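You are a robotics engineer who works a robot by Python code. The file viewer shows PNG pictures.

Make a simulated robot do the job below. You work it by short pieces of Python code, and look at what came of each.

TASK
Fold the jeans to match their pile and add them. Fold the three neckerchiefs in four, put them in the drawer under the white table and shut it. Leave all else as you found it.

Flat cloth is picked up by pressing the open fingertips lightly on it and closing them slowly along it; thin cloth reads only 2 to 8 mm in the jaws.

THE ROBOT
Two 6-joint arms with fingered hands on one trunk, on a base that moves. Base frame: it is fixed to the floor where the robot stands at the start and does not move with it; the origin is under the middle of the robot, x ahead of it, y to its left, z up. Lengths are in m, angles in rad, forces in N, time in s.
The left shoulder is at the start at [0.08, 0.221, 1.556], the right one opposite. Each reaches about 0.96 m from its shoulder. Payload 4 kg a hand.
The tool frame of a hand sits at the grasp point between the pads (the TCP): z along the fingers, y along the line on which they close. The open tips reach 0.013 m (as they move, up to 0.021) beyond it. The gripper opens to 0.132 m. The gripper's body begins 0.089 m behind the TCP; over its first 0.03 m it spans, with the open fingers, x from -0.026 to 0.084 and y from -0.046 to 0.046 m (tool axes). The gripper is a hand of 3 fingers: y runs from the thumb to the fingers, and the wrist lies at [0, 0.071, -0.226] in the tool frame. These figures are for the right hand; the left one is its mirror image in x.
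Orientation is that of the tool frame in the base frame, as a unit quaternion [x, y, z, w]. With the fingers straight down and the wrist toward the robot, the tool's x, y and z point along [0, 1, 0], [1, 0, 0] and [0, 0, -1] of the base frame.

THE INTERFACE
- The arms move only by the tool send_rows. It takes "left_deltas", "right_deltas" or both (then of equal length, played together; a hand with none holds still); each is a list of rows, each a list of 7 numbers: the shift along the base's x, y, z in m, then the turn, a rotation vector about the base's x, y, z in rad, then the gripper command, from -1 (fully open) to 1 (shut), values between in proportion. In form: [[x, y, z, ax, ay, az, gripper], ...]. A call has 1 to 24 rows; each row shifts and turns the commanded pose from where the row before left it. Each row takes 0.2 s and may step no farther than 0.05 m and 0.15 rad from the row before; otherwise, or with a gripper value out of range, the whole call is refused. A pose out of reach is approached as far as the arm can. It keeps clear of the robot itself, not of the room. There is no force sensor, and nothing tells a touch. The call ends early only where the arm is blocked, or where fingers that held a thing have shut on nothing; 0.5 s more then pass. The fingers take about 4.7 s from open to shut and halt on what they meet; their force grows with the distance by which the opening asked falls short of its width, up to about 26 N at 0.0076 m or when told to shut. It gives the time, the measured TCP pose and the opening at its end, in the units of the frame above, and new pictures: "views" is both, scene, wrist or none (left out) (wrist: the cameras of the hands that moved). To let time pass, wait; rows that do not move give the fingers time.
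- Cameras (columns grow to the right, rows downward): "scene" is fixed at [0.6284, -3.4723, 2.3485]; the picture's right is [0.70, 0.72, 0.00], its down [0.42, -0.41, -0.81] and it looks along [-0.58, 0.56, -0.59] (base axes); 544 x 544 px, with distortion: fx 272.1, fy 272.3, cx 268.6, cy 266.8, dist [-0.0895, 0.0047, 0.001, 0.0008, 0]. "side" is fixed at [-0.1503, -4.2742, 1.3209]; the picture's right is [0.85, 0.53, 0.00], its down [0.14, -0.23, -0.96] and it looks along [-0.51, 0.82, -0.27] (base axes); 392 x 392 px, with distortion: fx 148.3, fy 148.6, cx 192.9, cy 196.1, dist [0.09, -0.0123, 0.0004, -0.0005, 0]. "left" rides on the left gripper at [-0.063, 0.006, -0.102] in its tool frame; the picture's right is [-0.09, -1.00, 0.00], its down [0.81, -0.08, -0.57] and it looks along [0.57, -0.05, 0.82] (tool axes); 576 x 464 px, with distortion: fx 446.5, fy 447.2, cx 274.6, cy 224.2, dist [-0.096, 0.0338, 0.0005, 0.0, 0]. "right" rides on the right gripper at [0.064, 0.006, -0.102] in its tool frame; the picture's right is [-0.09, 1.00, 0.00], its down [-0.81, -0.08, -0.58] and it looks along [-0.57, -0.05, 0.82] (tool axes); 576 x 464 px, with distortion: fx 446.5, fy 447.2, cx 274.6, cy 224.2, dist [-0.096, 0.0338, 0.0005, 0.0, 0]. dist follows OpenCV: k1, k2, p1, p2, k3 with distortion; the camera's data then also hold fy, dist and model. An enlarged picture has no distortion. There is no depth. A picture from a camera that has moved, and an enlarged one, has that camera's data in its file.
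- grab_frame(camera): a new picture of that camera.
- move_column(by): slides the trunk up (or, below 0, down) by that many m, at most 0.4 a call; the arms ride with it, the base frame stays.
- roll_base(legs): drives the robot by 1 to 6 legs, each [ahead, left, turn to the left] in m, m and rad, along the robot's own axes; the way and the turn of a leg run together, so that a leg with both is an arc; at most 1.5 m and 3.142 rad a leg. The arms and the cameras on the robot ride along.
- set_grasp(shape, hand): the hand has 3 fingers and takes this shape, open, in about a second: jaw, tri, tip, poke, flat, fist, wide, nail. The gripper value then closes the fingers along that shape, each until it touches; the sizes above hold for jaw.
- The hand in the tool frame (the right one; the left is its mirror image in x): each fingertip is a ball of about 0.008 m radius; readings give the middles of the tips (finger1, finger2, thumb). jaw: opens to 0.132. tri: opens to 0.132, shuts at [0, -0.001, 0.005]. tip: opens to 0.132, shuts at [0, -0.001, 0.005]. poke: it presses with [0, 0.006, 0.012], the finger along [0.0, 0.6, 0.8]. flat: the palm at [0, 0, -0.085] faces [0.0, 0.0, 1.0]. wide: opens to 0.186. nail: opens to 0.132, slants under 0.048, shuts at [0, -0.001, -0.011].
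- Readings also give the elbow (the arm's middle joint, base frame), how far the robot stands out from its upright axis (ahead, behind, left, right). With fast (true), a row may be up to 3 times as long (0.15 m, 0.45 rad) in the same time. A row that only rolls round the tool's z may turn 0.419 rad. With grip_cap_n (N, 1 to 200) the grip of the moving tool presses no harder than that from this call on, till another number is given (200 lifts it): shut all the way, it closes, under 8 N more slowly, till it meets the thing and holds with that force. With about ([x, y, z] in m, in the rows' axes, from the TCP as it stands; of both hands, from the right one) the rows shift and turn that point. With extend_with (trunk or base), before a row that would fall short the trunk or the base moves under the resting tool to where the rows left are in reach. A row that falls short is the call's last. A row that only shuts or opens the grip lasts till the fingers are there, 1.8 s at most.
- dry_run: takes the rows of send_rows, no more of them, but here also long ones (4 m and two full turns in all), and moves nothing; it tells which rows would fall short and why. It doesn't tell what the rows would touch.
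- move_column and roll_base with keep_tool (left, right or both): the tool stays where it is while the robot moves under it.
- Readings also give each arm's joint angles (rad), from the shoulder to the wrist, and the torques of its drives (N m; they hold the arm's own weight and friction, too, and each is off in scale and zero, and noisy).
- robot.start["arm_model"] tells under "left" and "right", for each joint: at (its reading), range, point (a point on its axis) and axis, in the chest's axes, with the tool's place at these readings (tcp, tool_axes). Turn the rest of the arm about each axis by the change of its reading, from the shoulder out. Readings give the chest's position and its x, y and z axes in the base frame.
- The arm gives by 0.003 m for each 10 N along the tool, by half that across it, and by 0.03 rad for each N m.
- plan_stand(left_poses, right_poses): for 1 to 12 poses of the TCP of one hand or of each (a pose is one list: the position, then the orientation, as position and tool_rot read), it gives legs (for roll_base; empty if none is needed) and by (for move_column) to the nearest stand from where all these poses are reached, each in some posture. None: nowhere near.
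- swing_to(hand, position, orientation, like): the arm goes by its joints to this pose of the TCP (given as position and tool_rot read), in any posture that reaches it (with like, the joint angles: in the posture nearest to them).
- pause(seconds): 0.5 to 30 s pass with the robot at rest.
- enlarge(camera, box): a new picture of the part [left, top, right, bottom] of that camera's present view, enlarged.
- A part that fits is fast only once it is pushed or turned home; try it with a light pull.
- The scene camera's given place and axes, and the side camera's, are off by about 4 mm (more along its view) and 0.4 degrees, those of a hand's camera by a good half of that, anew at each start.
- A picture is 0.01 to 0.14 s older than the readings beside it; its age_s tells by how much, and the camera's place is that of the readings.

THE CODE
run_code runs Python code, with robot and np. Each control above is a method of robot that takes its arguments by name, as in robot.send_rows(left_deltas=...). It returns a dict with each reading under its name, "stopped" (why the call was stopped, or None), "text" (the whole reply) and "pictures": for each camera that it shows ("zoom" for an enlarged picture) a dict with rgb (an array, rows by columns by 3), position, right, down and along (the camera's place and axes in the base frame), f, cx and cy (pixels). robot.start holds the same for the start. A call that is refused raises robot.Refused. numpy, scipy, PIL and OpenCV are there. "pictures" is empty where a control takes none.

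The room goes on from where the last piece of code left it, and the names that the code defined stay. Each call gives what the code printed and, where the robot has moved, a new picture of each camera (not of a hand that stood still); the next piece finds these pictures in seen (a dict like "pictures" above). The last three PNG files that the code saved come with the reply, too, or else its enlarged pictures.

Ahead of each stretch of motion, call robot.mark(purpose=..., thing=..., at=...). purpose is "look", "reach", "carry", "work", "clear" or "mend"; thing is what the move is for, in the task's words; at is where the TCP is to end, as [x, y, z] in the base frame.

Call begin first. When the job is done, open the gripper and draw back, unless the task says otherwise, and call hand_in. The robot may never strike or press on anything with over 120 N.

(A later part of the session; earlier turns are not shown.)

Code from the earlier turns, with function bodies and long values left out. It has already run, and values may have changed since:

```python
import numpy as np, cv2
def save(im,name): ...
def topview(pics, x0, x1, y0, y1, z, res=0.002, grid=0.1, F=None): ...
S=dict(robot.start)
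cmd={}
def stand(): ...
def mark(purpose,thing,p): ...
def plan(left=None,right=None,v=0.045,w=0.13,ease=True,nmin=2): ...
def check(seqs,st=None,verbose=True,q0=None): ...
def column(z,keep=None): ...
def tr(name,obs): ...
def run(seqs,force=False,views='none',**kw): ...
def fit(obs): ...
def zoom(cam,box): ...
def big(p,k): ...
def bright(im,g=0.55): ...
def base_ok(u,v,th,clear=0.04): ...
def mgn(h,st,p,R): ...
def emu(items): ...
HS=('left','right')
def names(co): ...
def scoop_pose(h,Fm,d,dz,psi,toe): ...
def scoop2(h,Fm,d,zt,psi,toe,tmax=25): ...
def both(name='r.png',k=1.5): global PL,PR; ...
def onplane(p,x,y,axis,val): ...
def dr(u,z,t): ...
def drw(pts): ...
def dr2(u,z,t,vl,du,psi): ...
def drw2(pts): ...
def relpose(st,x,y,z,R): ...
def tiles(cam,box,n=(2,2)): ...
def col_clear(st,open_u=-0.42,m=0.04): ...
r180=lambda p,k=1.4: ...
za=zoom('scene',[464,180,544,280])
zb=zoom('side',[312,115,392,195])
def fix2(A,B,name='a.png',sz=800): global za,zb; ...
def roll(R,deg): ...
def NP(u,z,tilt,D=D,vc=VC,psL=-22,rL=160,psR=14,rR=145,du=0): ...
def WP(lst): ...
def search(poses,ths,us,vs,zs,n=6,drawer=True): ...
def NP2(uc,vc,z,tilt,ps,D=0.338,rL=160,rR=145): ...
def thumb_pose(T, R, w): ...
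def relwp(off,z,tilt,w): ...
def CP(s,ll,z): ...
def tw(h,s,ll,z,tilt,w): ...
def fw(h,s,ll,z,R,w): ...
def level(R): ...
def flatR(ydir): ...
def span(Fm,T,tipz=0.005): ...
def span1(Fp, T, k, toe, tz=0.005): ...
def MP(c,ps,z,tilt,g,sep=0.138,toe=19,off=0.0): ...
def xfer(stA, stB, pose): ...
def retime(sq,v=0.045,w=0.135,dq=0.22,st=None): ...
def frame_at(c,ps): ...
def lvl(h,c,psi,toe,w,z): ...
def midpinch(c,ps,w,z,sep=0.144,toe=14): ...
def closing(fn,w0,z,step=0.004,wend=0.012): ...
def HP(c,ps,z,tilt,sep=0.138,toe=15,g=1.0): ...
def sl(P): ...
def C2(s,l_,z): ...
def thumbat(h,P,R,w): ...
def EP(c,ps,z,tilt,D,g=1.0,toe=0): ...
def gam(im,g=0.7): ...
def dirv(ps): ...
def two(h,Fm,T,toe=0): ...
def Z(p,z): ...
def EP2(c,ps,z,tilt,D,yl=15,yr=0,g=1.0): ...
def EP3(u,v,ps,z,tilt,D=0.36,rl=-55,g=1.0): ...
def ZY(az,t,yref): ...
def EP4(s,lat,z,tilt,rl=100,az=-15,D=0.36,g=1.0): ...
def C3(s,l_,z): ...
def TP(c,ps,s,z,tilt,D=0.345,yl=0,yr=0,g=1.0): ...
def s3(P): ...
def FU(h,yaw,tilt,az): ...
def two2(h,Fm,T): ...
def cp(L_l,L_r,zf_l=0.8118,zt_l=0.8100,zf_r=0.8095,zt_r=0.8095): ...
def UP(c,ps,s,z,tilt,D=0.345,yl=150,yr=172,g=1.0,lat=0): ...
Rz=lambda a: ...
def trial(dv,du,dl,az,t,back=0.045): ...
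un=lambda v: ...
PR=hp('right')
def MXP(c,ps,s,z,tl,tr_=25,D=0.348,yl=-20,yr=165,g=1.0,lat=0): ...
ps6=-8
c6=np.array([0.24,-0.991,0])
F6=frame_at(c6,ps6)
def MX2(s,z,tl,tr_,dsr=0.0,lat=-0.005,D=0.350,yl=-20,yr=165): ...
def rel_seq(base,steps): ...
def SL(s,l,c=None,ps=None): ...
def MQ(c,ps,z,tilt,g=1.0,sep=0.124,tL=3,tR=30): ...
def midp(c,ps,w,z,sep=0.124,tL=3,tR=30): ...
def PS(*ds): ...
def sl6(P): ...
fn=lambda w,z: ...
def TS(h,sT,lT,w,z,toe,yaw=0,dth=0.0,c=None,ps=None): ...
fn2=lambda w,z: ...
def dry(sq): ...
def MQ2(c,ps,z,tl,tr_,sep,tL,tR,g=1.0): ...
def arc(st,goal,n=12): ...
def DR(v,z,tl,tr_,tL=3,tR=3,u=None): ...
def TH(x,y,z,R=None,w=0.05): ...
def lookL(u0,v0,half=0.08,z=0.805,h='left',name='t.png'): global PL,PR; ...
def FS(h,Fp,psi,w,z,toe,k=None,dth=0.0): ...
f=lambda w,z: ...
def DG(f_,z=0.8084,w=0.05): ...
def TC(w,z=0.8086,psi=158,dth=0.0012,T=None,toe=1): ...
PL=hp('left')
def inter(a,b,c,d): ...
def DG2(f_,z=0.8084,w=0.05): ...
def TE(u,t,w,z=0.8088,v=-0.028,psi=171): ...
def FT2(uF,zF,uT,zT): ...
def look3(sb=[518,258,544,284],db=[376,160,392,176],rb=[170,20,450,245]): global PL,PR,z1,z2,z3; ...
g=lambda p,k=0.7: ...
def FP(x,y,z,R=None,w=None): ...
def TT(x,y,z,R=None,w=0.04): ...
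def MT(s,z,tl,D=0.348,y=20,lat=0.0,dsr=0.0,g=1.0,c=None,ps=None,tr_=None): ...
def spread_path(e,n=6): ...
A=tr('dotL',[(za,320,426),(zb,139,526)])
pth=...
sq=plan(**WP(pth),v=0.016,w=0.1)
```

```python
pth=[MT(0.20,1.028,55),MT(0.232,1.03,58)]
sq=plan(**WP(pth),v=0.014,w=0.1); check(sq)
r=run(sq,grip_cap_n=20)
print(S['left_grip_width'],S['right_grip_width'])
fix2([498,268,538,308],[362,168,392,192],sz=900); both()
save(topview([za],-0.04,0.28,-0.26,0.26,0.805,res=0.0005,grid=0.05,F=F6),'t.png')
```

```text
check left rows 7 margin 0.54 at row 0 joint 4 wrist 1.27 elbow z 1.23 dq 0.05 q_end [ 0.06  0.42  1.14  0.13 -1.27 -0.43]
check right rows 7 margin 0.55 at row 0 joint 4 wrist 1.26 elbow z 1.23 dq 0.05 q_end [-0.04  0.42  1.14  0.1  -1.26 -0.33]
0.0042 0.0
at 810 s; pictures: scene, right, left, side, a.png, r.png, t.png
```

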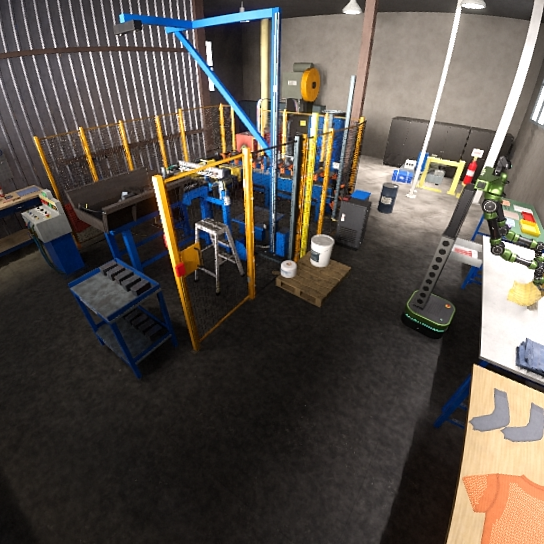

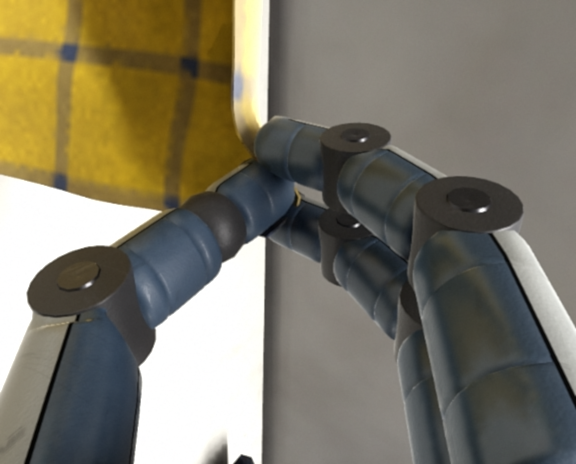

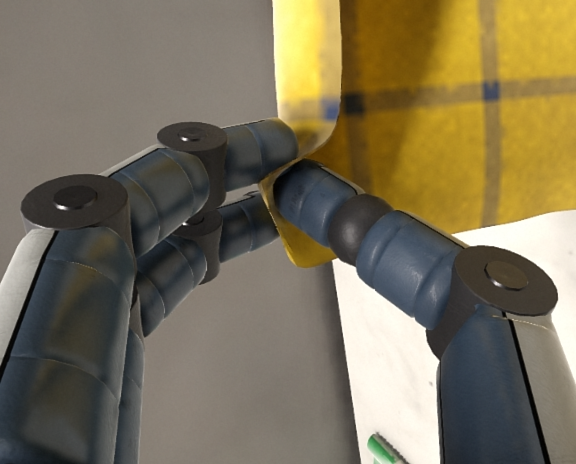

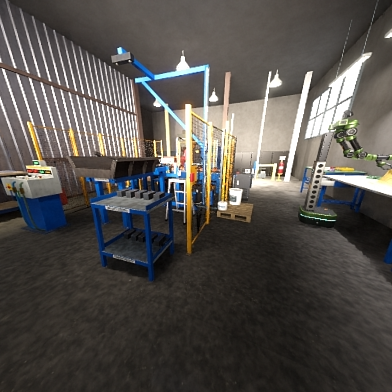

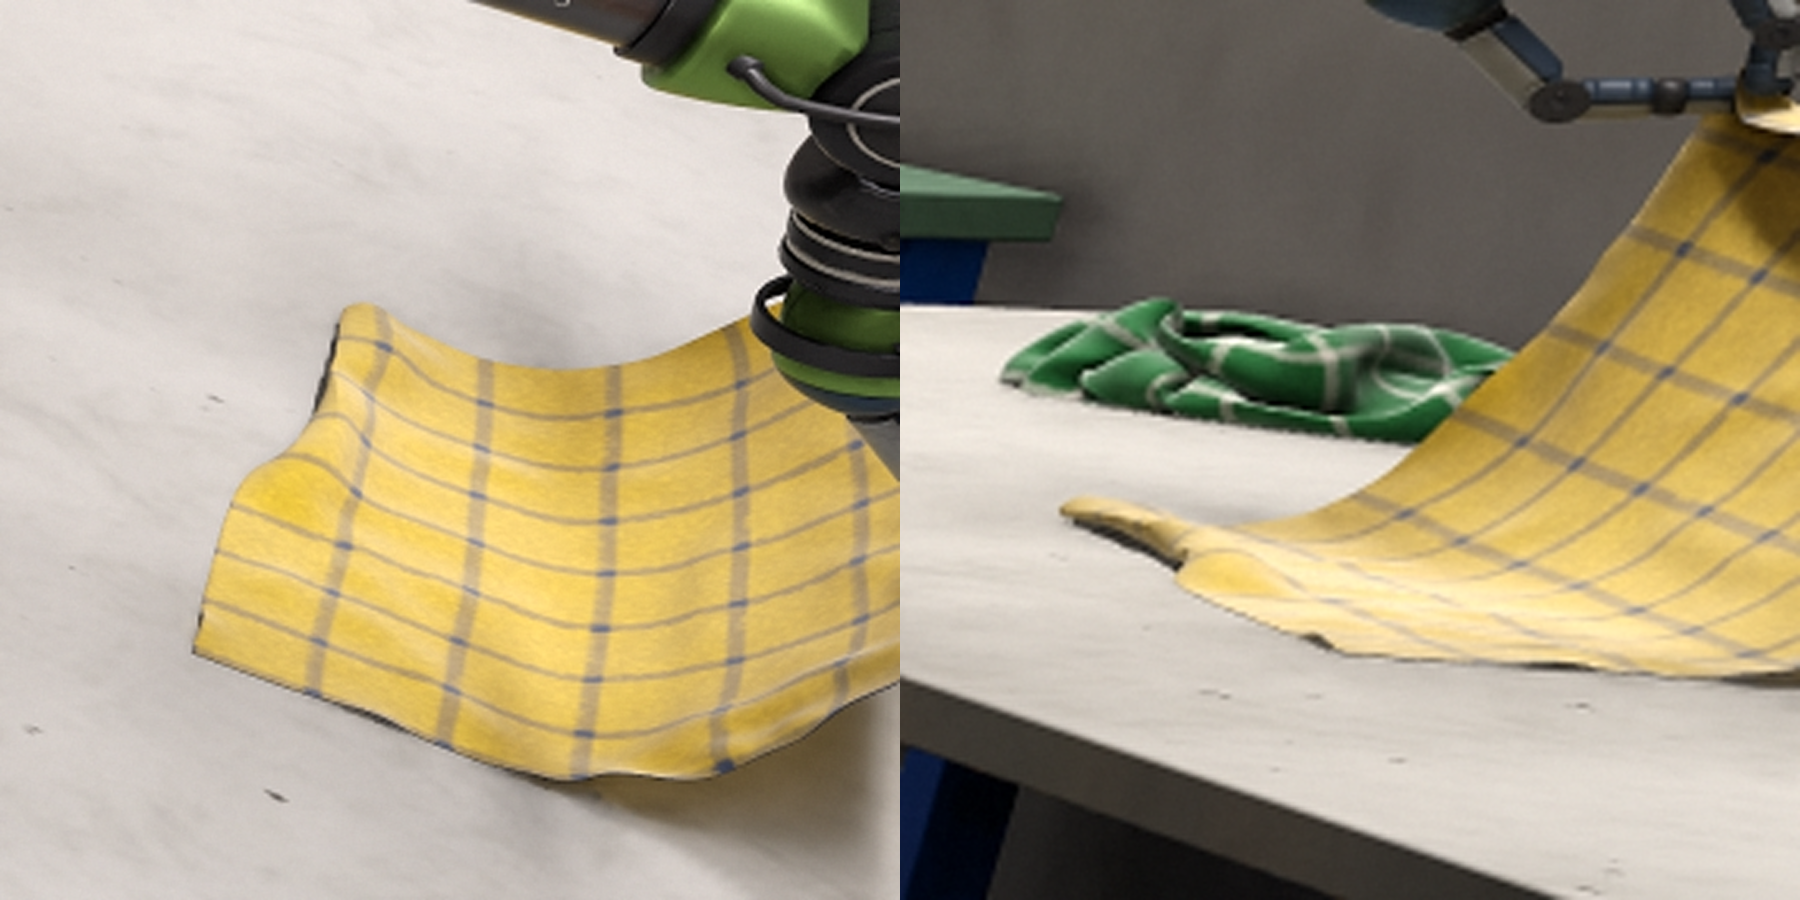

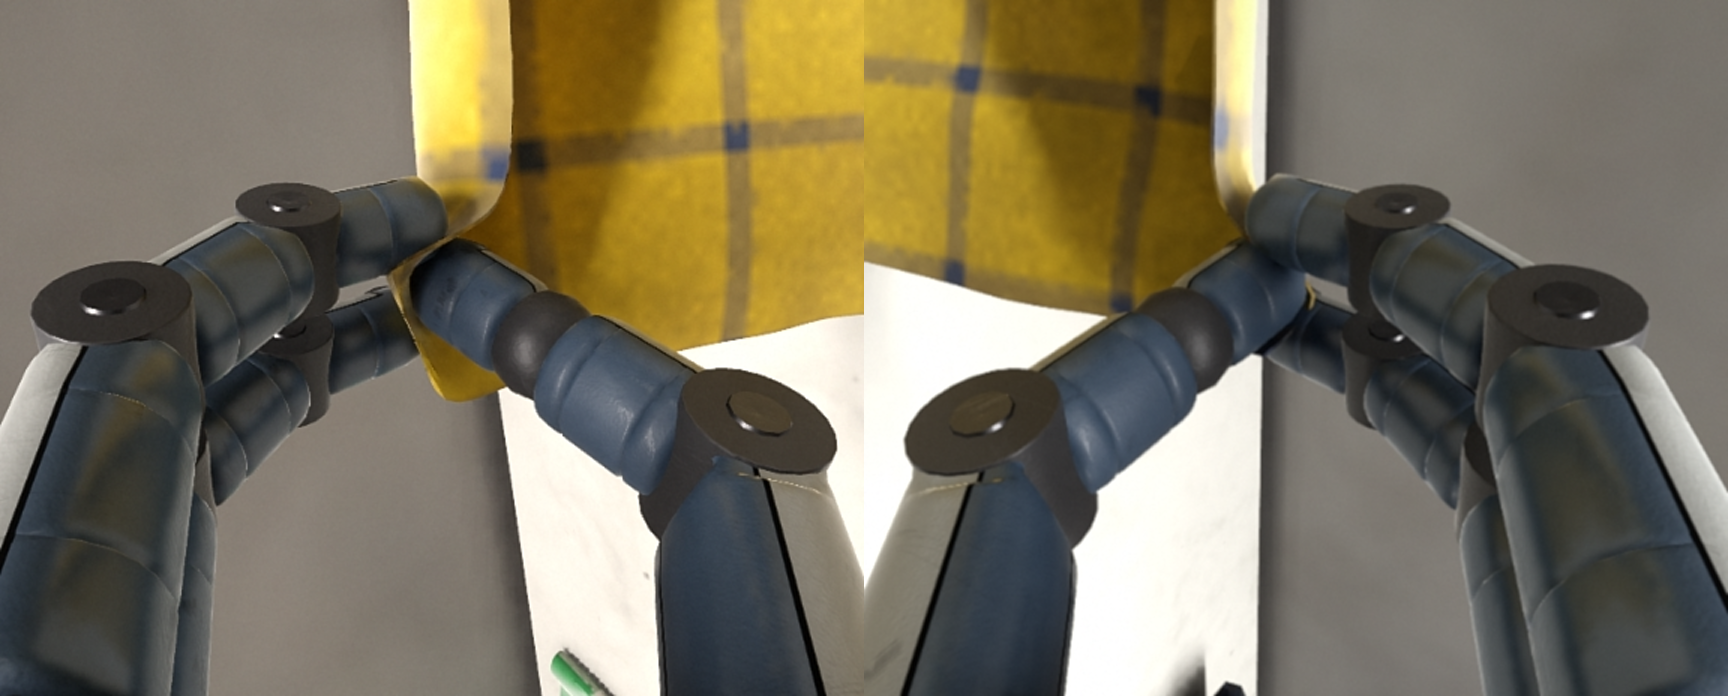

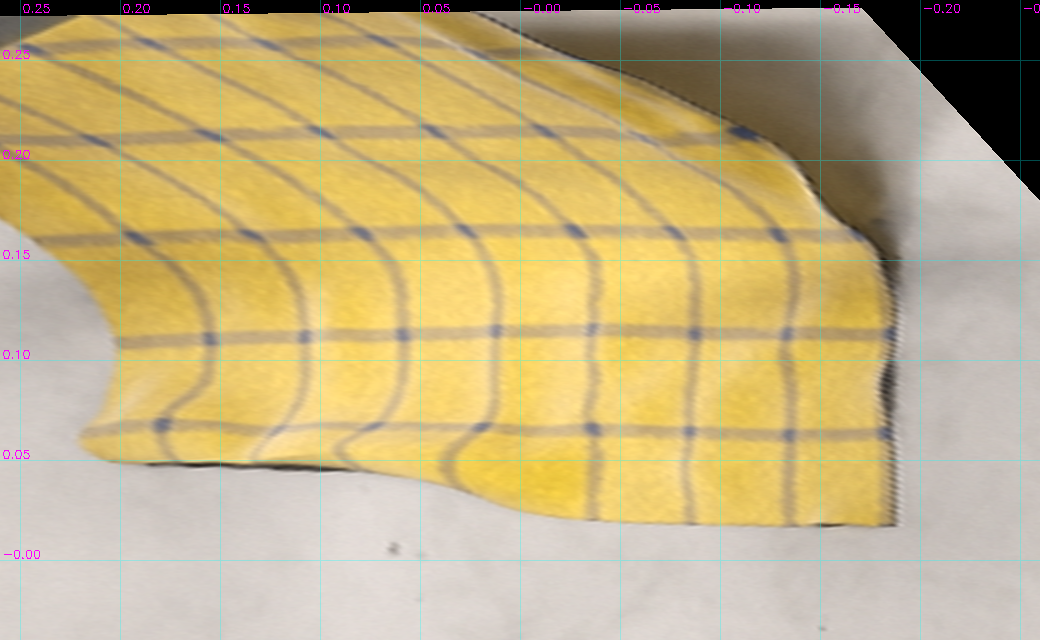

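```python
st=stand()
for s,z,t in [(0.25,1.05,62),(0.27,1.04,62),(0.27,0.97,60),(0.28,0.96,62),(0.21,0.917,47),(0.15,0.865,36),(0.10,0.827,28)]:
    e=MT(s,z,t); print(s,z,t,[round(float(mgn(h,st,*e[h][:2])[0]),2) for h in HS])
pth=[MT(0.252,1.046,62)]
sq=plan(**WP(pth),v=0.012,w=0.1); check(sq)
r=run(sq,grip_cap_n=20)
fix2([498,268,538,308],[362,168,392,192],sz=900)
save(topview([za],-0.04,0.28,-0.26,0.26,0.805,res=0.0005,grid=0.05,F=F6),'t.png')
```

```text
0.25 1.05 62 [0.78, 0.79]
0.27 1.04 62 [0.64, 0.64]
0.27 0.97 60 [0.22, 0.22]
0.28 0.96 62 [-9.0, -9.0]
0.21 0.917 47 [0.25, 0.24]
0.15 0.865 36 [0.15, 0.1]
0.1 0.827 28 [-0.06, -9.0]
check left rows 4 margin 0.74 at row 0 joint 4 wrist 1.21 elbow z 1.25 dq 0.02 q_end [ 0.07  0.45  1.11  0.16 -1.21 -0.44]
check right rows 4 margin 0.76 at row 0 joint 4 wrist 1.20 elbow z 1.25 dq 0.02 q_end [-0.03  0.44  1.11  0.13 -1.2  -0.35]
at 812 s; pictures: scene, right, left, side, a.png, t.png
```

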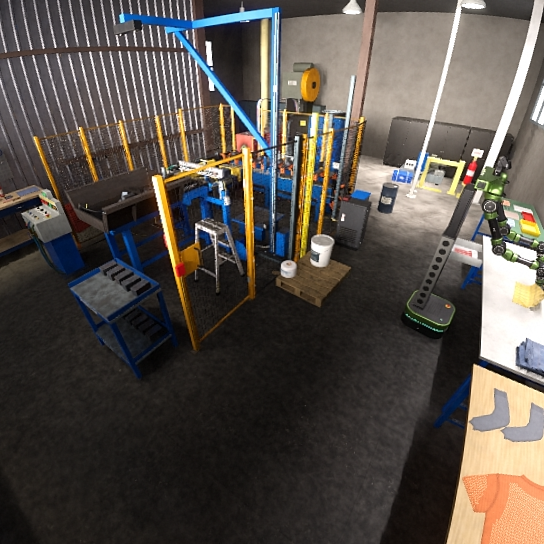

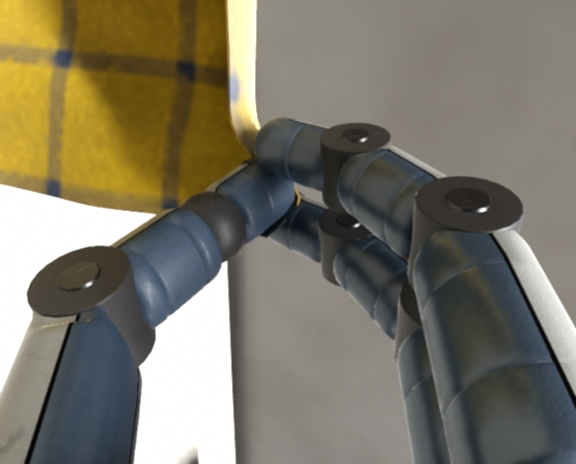

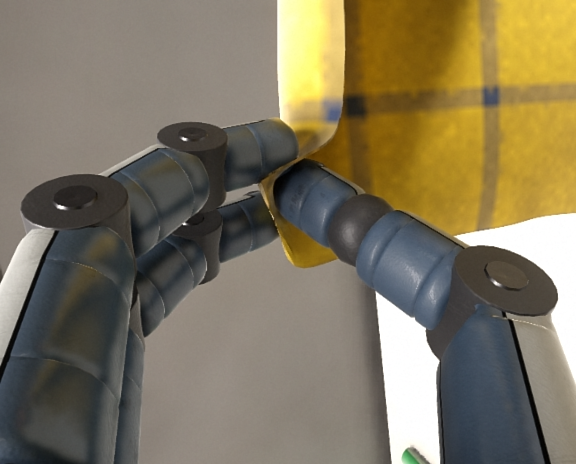

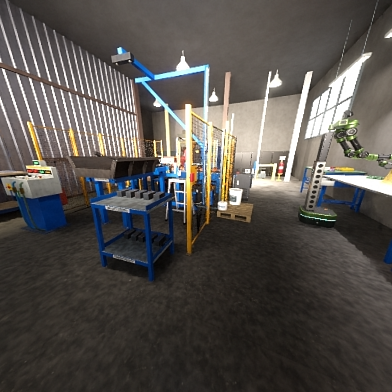

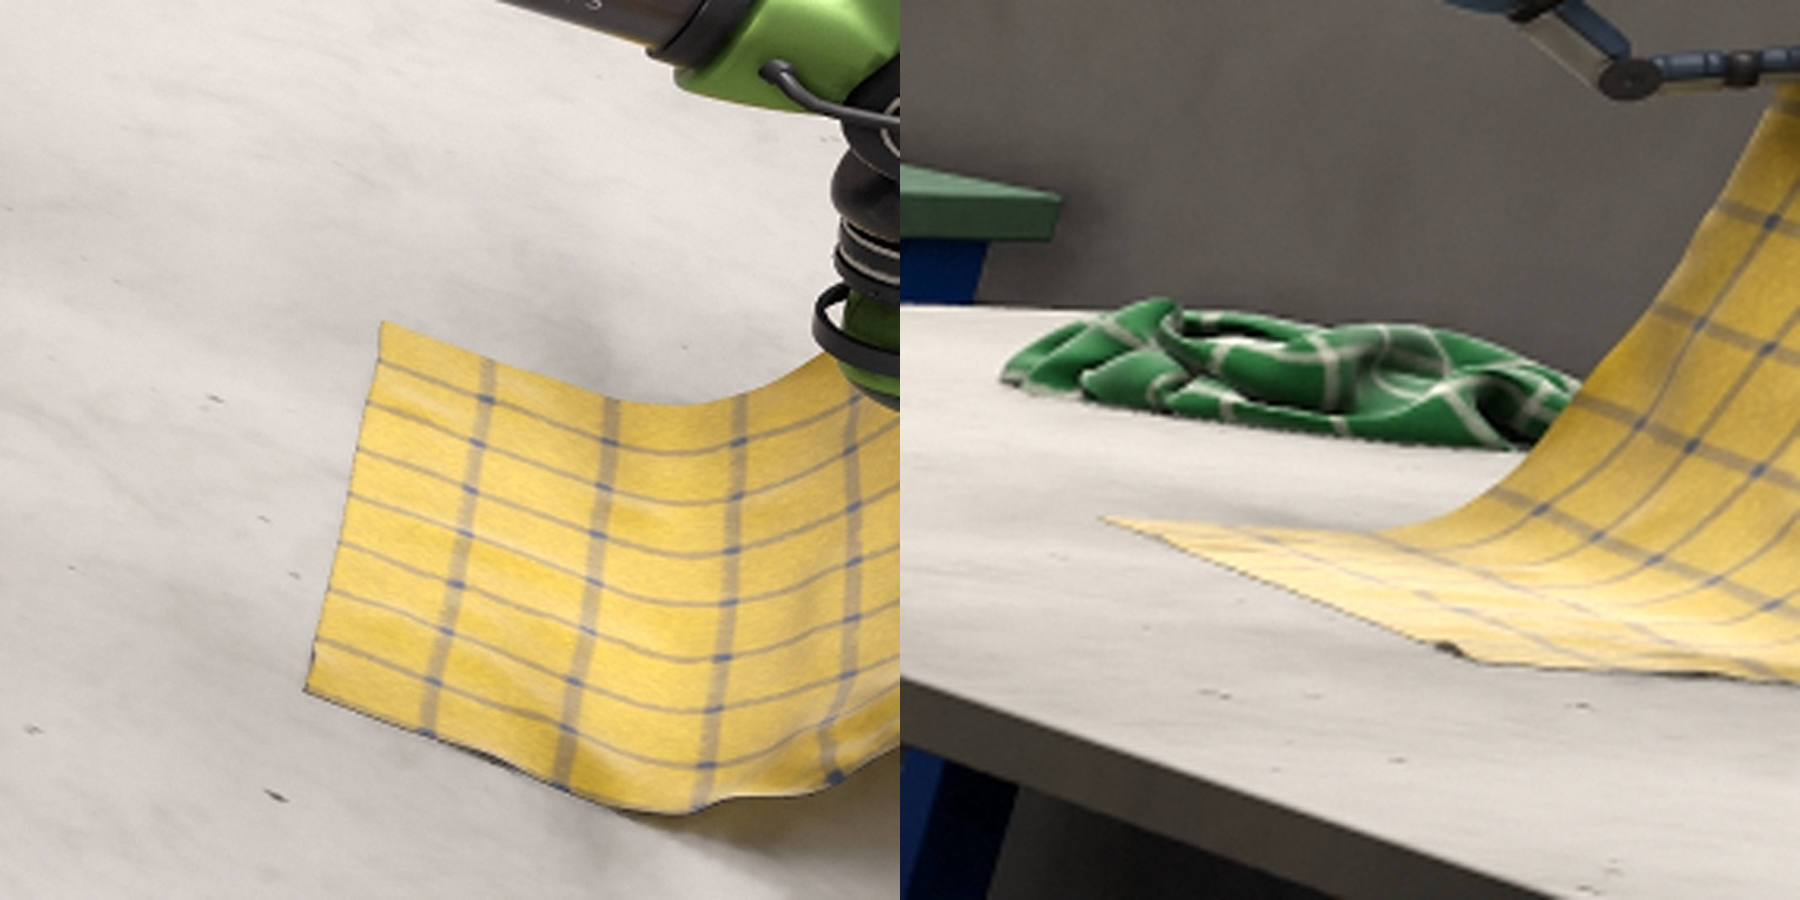

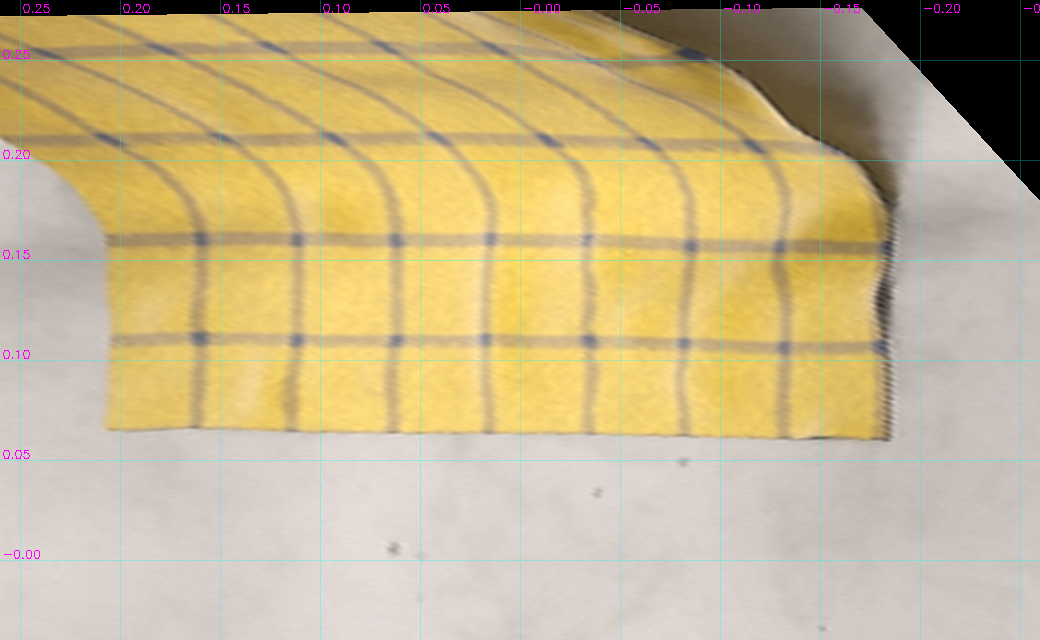

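```python
st=stand()
for zc in (1.578,1.548,1.53):
    s2=st[:3]+(zc,); o=[]
    for s,z,t in [(0.26,1.0,60),(0.255,0.96,55),(0.21,0.917,44),(0.15,0.865,32),(0.098,0.827,23),(0.056,0.907,23)]:
        e=MT(s,z,t); o.append([round(float(mgn(h,s2,*e[h][:2])[0]),2) for h in HS])
    print(zc,o)
def pinch_poses(sL,sR,lm,c=None,ps=None):
    a={'left':TS('left',sL,lm-0.035,0.05,0.808,3),'right':TS('right',sR,lm-0.035,0.05,0.808,12,dth=0.0005)}
    b={'left':TS('left',sL,lm-0.035,0.004,0.808,3),'right':TS('right',sR,lm-0.035,0.004,0.808,12,dth=0.0005)}
    c_=SL((sL+sR)/2,lm-0.025)
    return PS(a,b,MQ2(c_,ps6,0.94,20,38,sR-sL,7,10),MQ2(c_,ps6,1.018,32,52,sR-sL,6,8))
for nm,pp in (('red',pinch_poses(0.0525,0.203,-0.035)),('yellow',pinch_poses(0.083,0.237,0.02))):
    print(nm,[round(float(mgn(h,(-0.052,-1.07,np.radians(40),1.578),p,R)[0]),2) for h,p,R in pp])
res=search(pp,[30,35,40,45,50],[-0.07,-0.052,-0.035,-0.02],[-1.12,-1.08,-1.04,-1.0,-0.96],[1.578,1.54],n=8,drawer=False)
```

```text
1.578 [[0.51, 0.51], [0.25, 0.25], [0.18, 0.16], [-0.14, -9.0], [-9.0, -9.0], [0.3, 0.3]]
1.548 [[0.65, 0.65], [0.46, 0.45], [0.42, 0.41], [0.32, 0.29], [0.21, 0.16], [0.2, 0.2]]
1.53 [[0.72, 0.71], [0.55, 0.54], [0.52, 0.51], [0.45, 0.42], [0.37, 0.34], [0.15, 0.14]]
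red [0.44, 0.32, 0.43, 0.4, 0.66, 0.31, 0.39, 0.21]
yellow [0.25, 0.35, 0.27, 0.43, 0.63, 0.31, 0.39, 0.24]
(0.26, -0.035, -1.08, 35, 1.578, array([0.5 , 0.27, 0.51, 0.42, 0.61, 0.31, 0.36, 0.26]))
(0.24, -0.035, -1.04, 30, 1.578, array([0.56, 0.29, 0.55, 0.44, 0.61, 0.31, 0.37, 0.24]))
(0.24, -0.02, -1.04, 30, 1.578, array([0.62, 0.37, 0.61, 0.41, 0.57, 0.31, 0.37, 0.24]))
(0.24, -0.052, -1.08, 40, 1.578, array([0.26, 0.31, 0.28, 0.43, 0.62, 0.31, 0.38, 0.24]))
(0.23, -0.052, -1.04, 35, 1.578, array([0.35, 0.32, 0.34, 0.44, 0.65, 0.31, 0.4 , 0.23]))
(0.23, -0.035, -1.04, 35, 1.578, array([0.46, 0.37, 0.45, 0.42, 0.64, 0.31, 0.38, 0.23]))
(0.22, -0.052, -1.0, 30, 1.578, array([0.39, 0.32, 0.36, 0.47, 0.69, 0.32, 0.41, 0.22]))
(0.22, -0.02, -1.0, 30, 1.578, array([0.56, 0.36, 0.54, 0.42, 0.63, 0.31, 0.39, 0.22]))
at 812 s; pictures: none, as the robot has not moved
```

```python
mark('work','yellow neckerchief: first fold',Z(c6+0.092*dirv(ps6),0.827))
r=column(1.538); print(stand(),[sl6(cmd[h][0]) for h in HS],cmd['left'][0][2])
pth=[MT(0.262,0.975,58,lat=0.001),MT(0.250,0.945,53,lat=0.002),MT(0.212,0.912,44,lat=0.002,D=0.35,dsr=-0.003),MT(0.152,0.865,32,lat=0.002,D=0.35,dsr=-0.006),MT(0.108,0.834,25,lat=0.002,D=0.35,dsr=-0.008)]
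sq=retime(plan(**WP(pth),v=0.022,w=0.12),v=0.022); check(sq)
r=run(sq,grip_cap_n=20)
print(S['left_grip_width'],S['right_grip_width'])
fix2([498,268,544,314],[362,168,392,192],sz=900); both()
save(topview([za,PL,PR],-0.0,0.32,-0.26,0.26,0.805,res=0.0005,grid=0.05,F=F6),'t.png')
```

```text
(np.float64(-0.2801839694007081), np.float64(-0.9422101799974691), np.float64(-0.1412364627549462), 1.5378) [array([0.2542, 0.1735]), array([ 0.2541, -0.1742])] 1.0052
check left rows 13 margin 0.34 at row 12 joint 2 wrist 1.15 elbow z 1.22 dq 0.12 q_end [-0.02  0.5   0.69 -0.09 -1.45 -0.31]
check right rows 13 margin 0.37 at row 12 joint 2 wrist 1.14 elbow z 1.22 dq 0.12 q_end [-0.12  0.49  0.72 -0.06 -1.47 -0.22]
0.0042 0.0
at 816 s; pictures: scene, right, left, side, a.png, r.png, t.png
```

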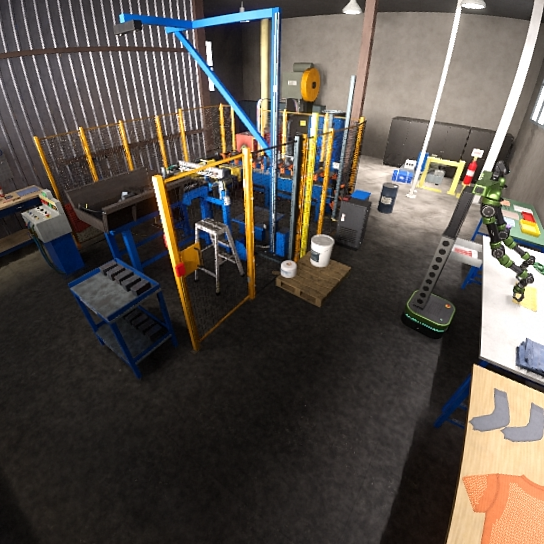

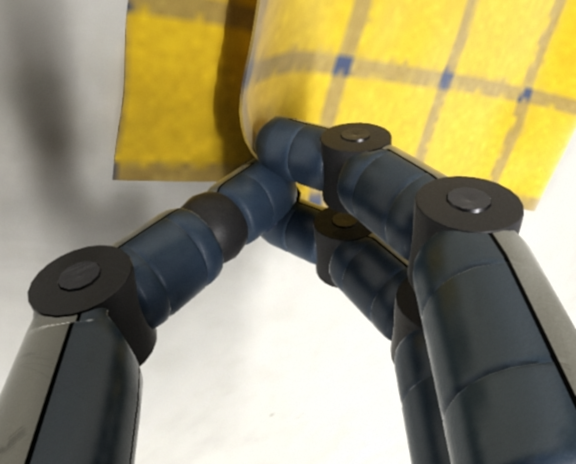

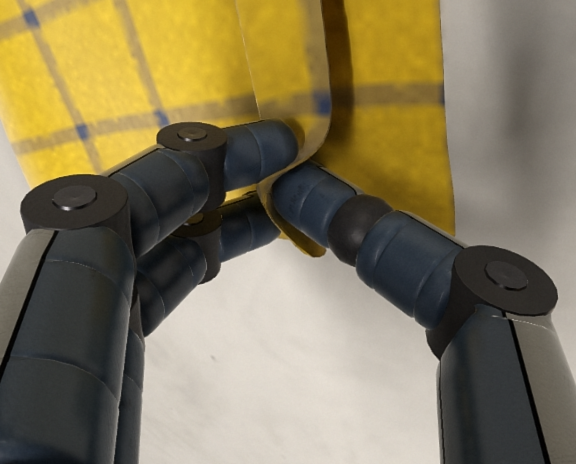

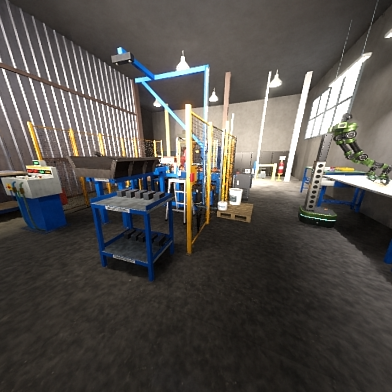

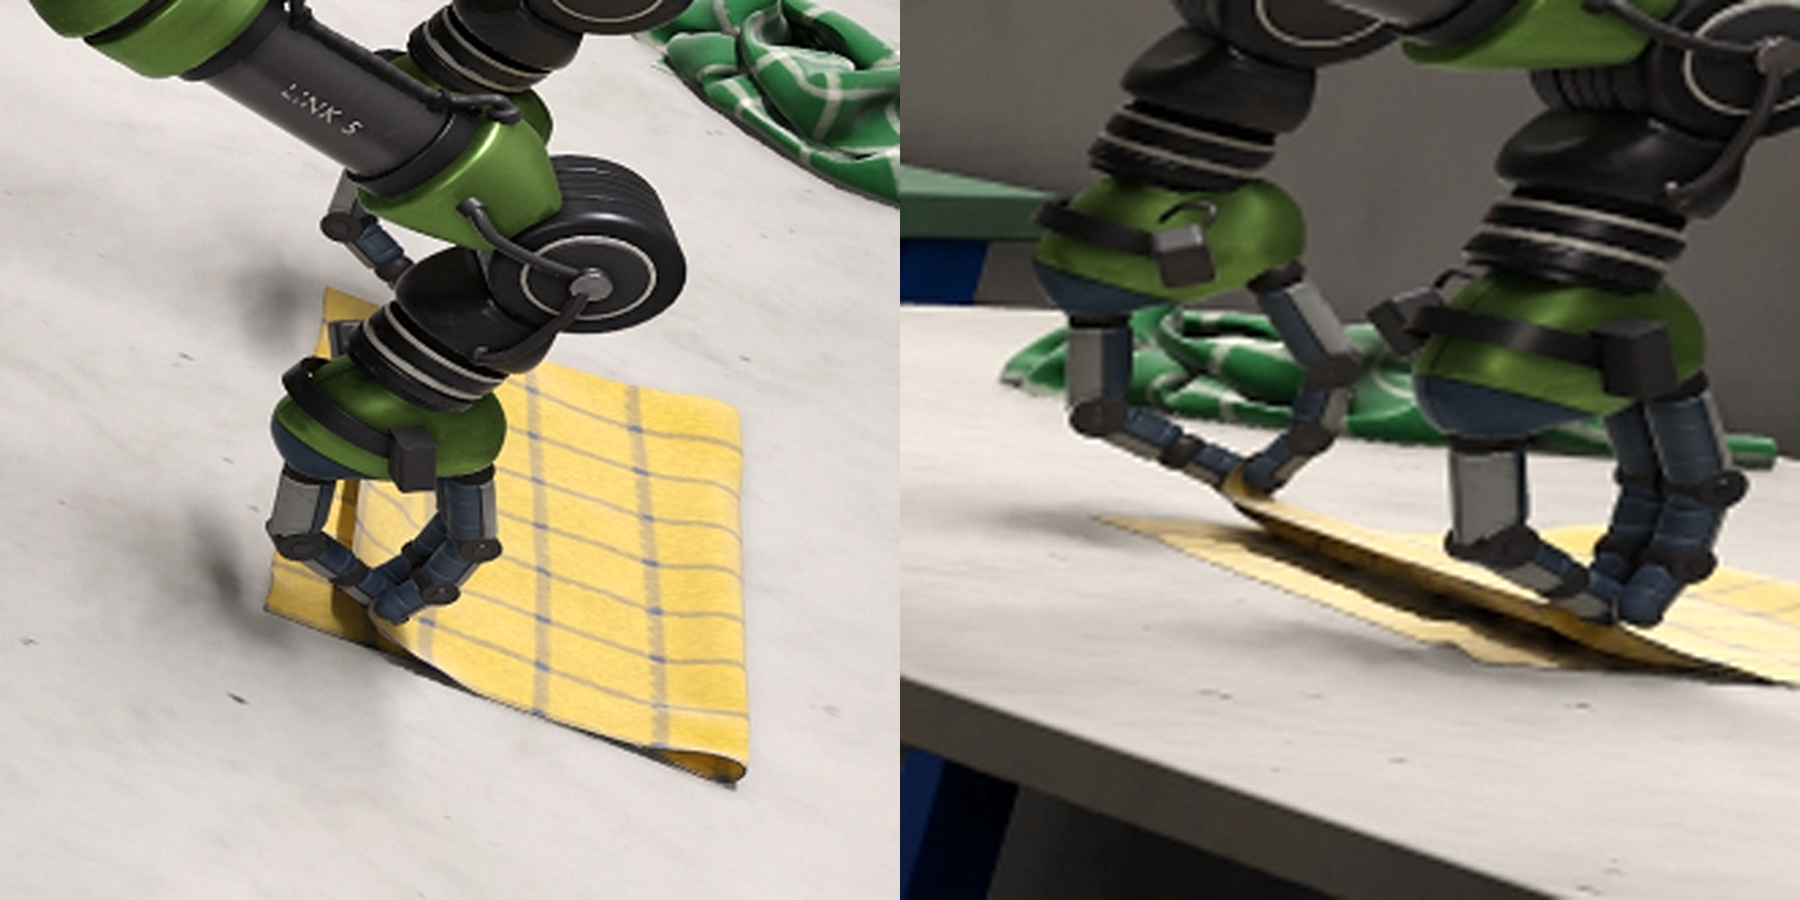

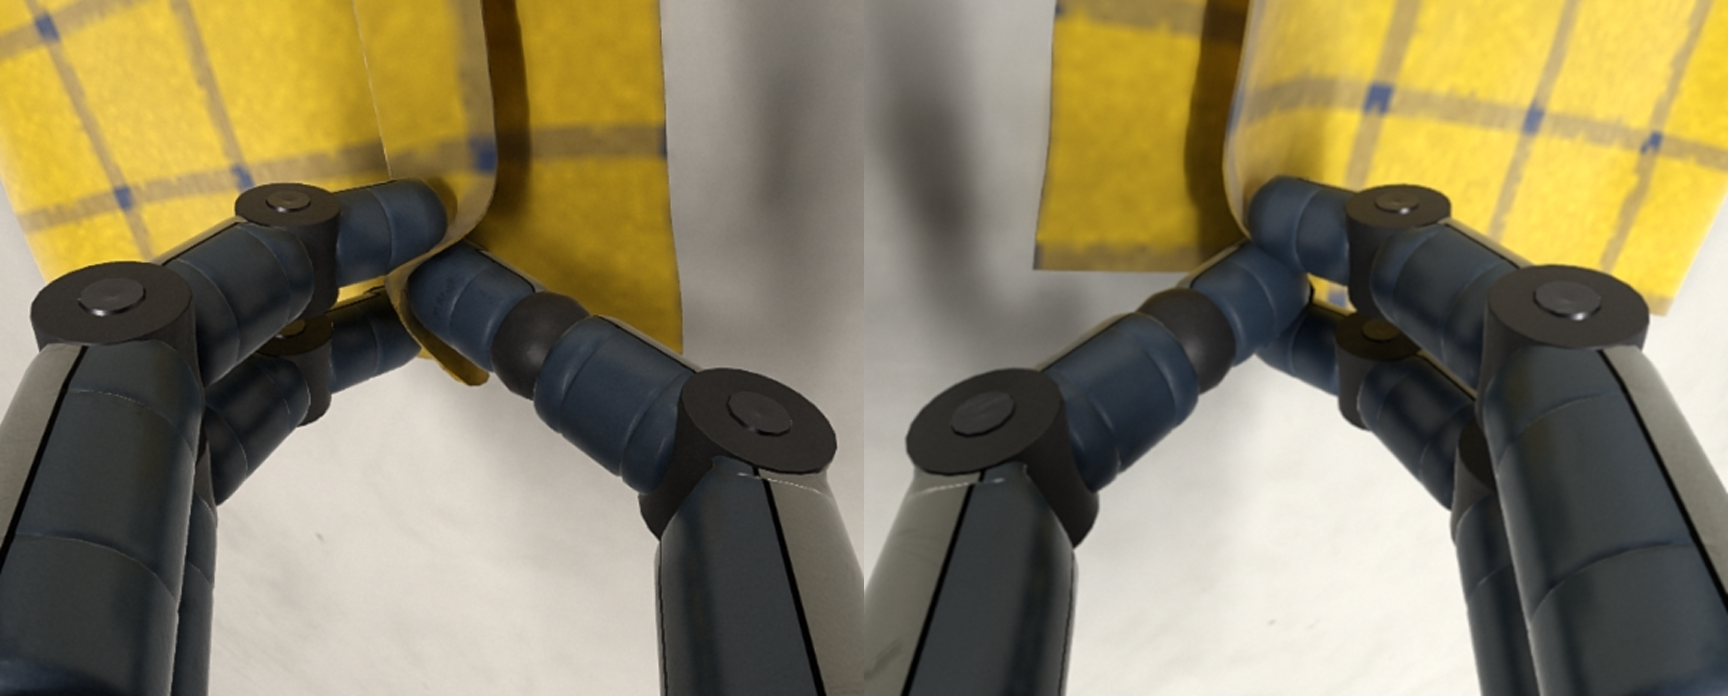

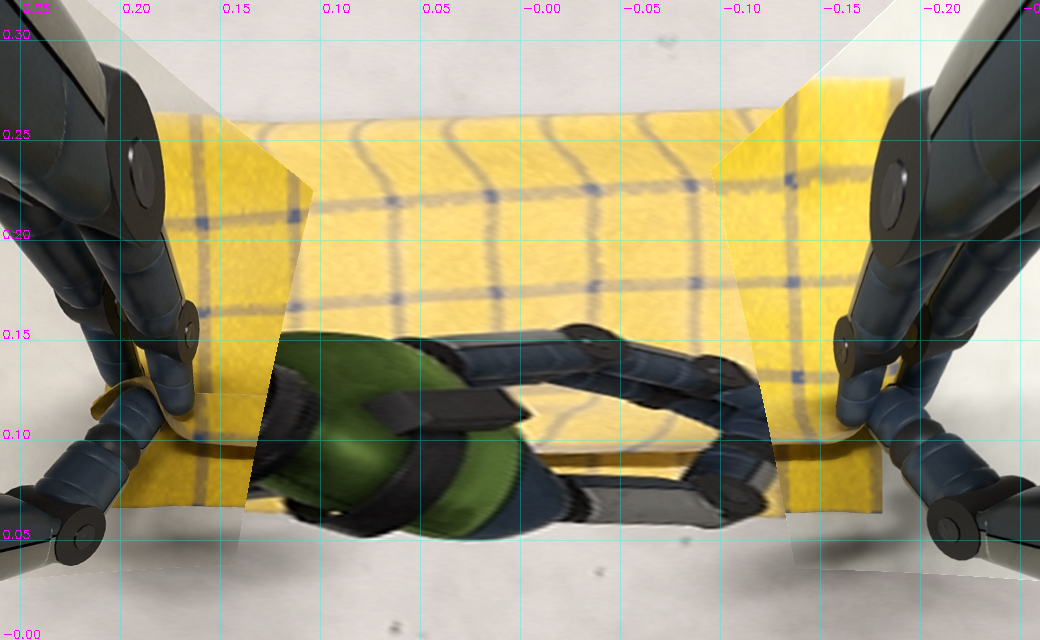

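```python
def MY(s,z,t,dl=0.0,**k):
    m=MT(s,z,t,lat=0.003,D=0.349,**k); m['left']=(m['left'][0]+dl*dirv(ps6),)+m['left'][1:]; return m
pth=[MY(0.135,0.895,33,dl=0.012),MY(0.20,0.962,48,dl=0.010),MY(0.245,0.965,56,dl=0.012),MY(0.246,0.942,53,dl=0.016),MY(0.210,0.910,44,dl=0.019),MY(0.149,0.864,32,dl=0.021),MY(0.108,0.834,25,dl=0.022),MY(0.100,0.827,23,dl=0.022)]
sq=retime(plan(**WP(pth),v=[0.03,0.03,0.025,0.02,0.022,0.022,0.02,0.012],w=0.12),v=0.03); check(sq); print(len(sq['left']))
mark('mend','yellow neckerchief: lay the top layer straight',pth[-1]['left'][0])
r=run(sq,grip_cap_n=20)
print(S['left_grip_width'],S['right_grip_width'])
fix2([498,268,544,314],[362,168,392,192],sz=900); both()
save(topview([za,PL,PR],-0.0,0.32,-0.26,0.26,0.807,res=0.0005,grid=0.05,F=F6),'t.png')
```

```text
check left rows 16 margin -0.06 at row 15 joint 2 wrist 1.12 elbow z 1.21 dq 0.20 q_end [-0.02  0.71  0.29 -0.1  -1.28 -0.29]
check right rows 16 margin 0.25 at row 15 joint 2 wrist 1.17 elbow z 1.21 dq 0.15 q_end [-0.13  0.55  0.6  -0.07 -1.44 -0.2 ]
16
check left rows 16 margin -0.06 at row 15 joint 2 wrist 1.12 elbow z 1.21 dq 0.20 q_end [-0.02  0.71  0.29 -0.1  -1.28 -0.29]
check right rows 16 margin 0.25 at row 15 joint 2 wrist 1.17 elbow z 1.21 dq 0.15 q_end [-0.13  0.55  0.6  -0.07 -1.44 -0.2 ]
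Traceback (most recent call last):
  File "code365", line 6, in <module>
    r=run(sq,grip_cap_n=20)
  File "code30", line 10, in run
    check(seqs); raise RuntimeError('path outside limits')
                 ^^^^^^^^^^^^^^^^^^^^^^^^^^^^^^^^^^^^^^^^^
RuntimeError: path outside limits
at 816 s; pictures: none, as the robot has not moved
```

```python
pth=[MY(0.135,0.895,34,dl=0.012),MY(0.20,0.962,48,dl=0.010),MY(0.245,0.965,56,dl=0.012),MY(0.246,0.942,55,dl=0.016),MY(0.210,0.910,47,dl=0.019,tr_=44),MY(0.149,0.864,36,dl=0.021,tr_=32),MY(0.108,0.834,30,dl=0.022,tr_=25),MY(0.100,0.827,28,dl=0.022,tr_=23)]
sq=plan(**WP(pth),v=[0.03,0.03,0.022,0.016,0.02,0.022,0.018,0.01],w=0.12); res=check(sq); print(len(sq['left']))
if min(x[0] for x in res.values())>0.08:
    r=run(sq,grip_cap_n=20)
    print(S['left_grip_width'],S['right_grip_width'])
    fix2([498,268,544,314],[362,168,392,192],sz=900); both()
    save(topview([za,PL,PR],-0.0,0.32,-0.26,0.26,0.807,res=0.0005,grid=0.05,F=F6),'t.png')
```

```text
check left rows 20 margin 0.24 at row 19 joint 2 wrist 1.07 elbow z 1.21 dq 0.13 q_end [-0.01  0.55  0.59 -0.07 -1.34 -0.32]
check right rows 20 margin 0.25 at row 19 joint 2 wrist 1.13 elbow z 1.21 dq 0.13 q_end [-0.13  0.55  0.6  -0.07 -1.44 -0.2 ]
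20
0.0043 0.0
at 822 s; pictures: scene, right, left, side, a.png, r.png, t.png
```

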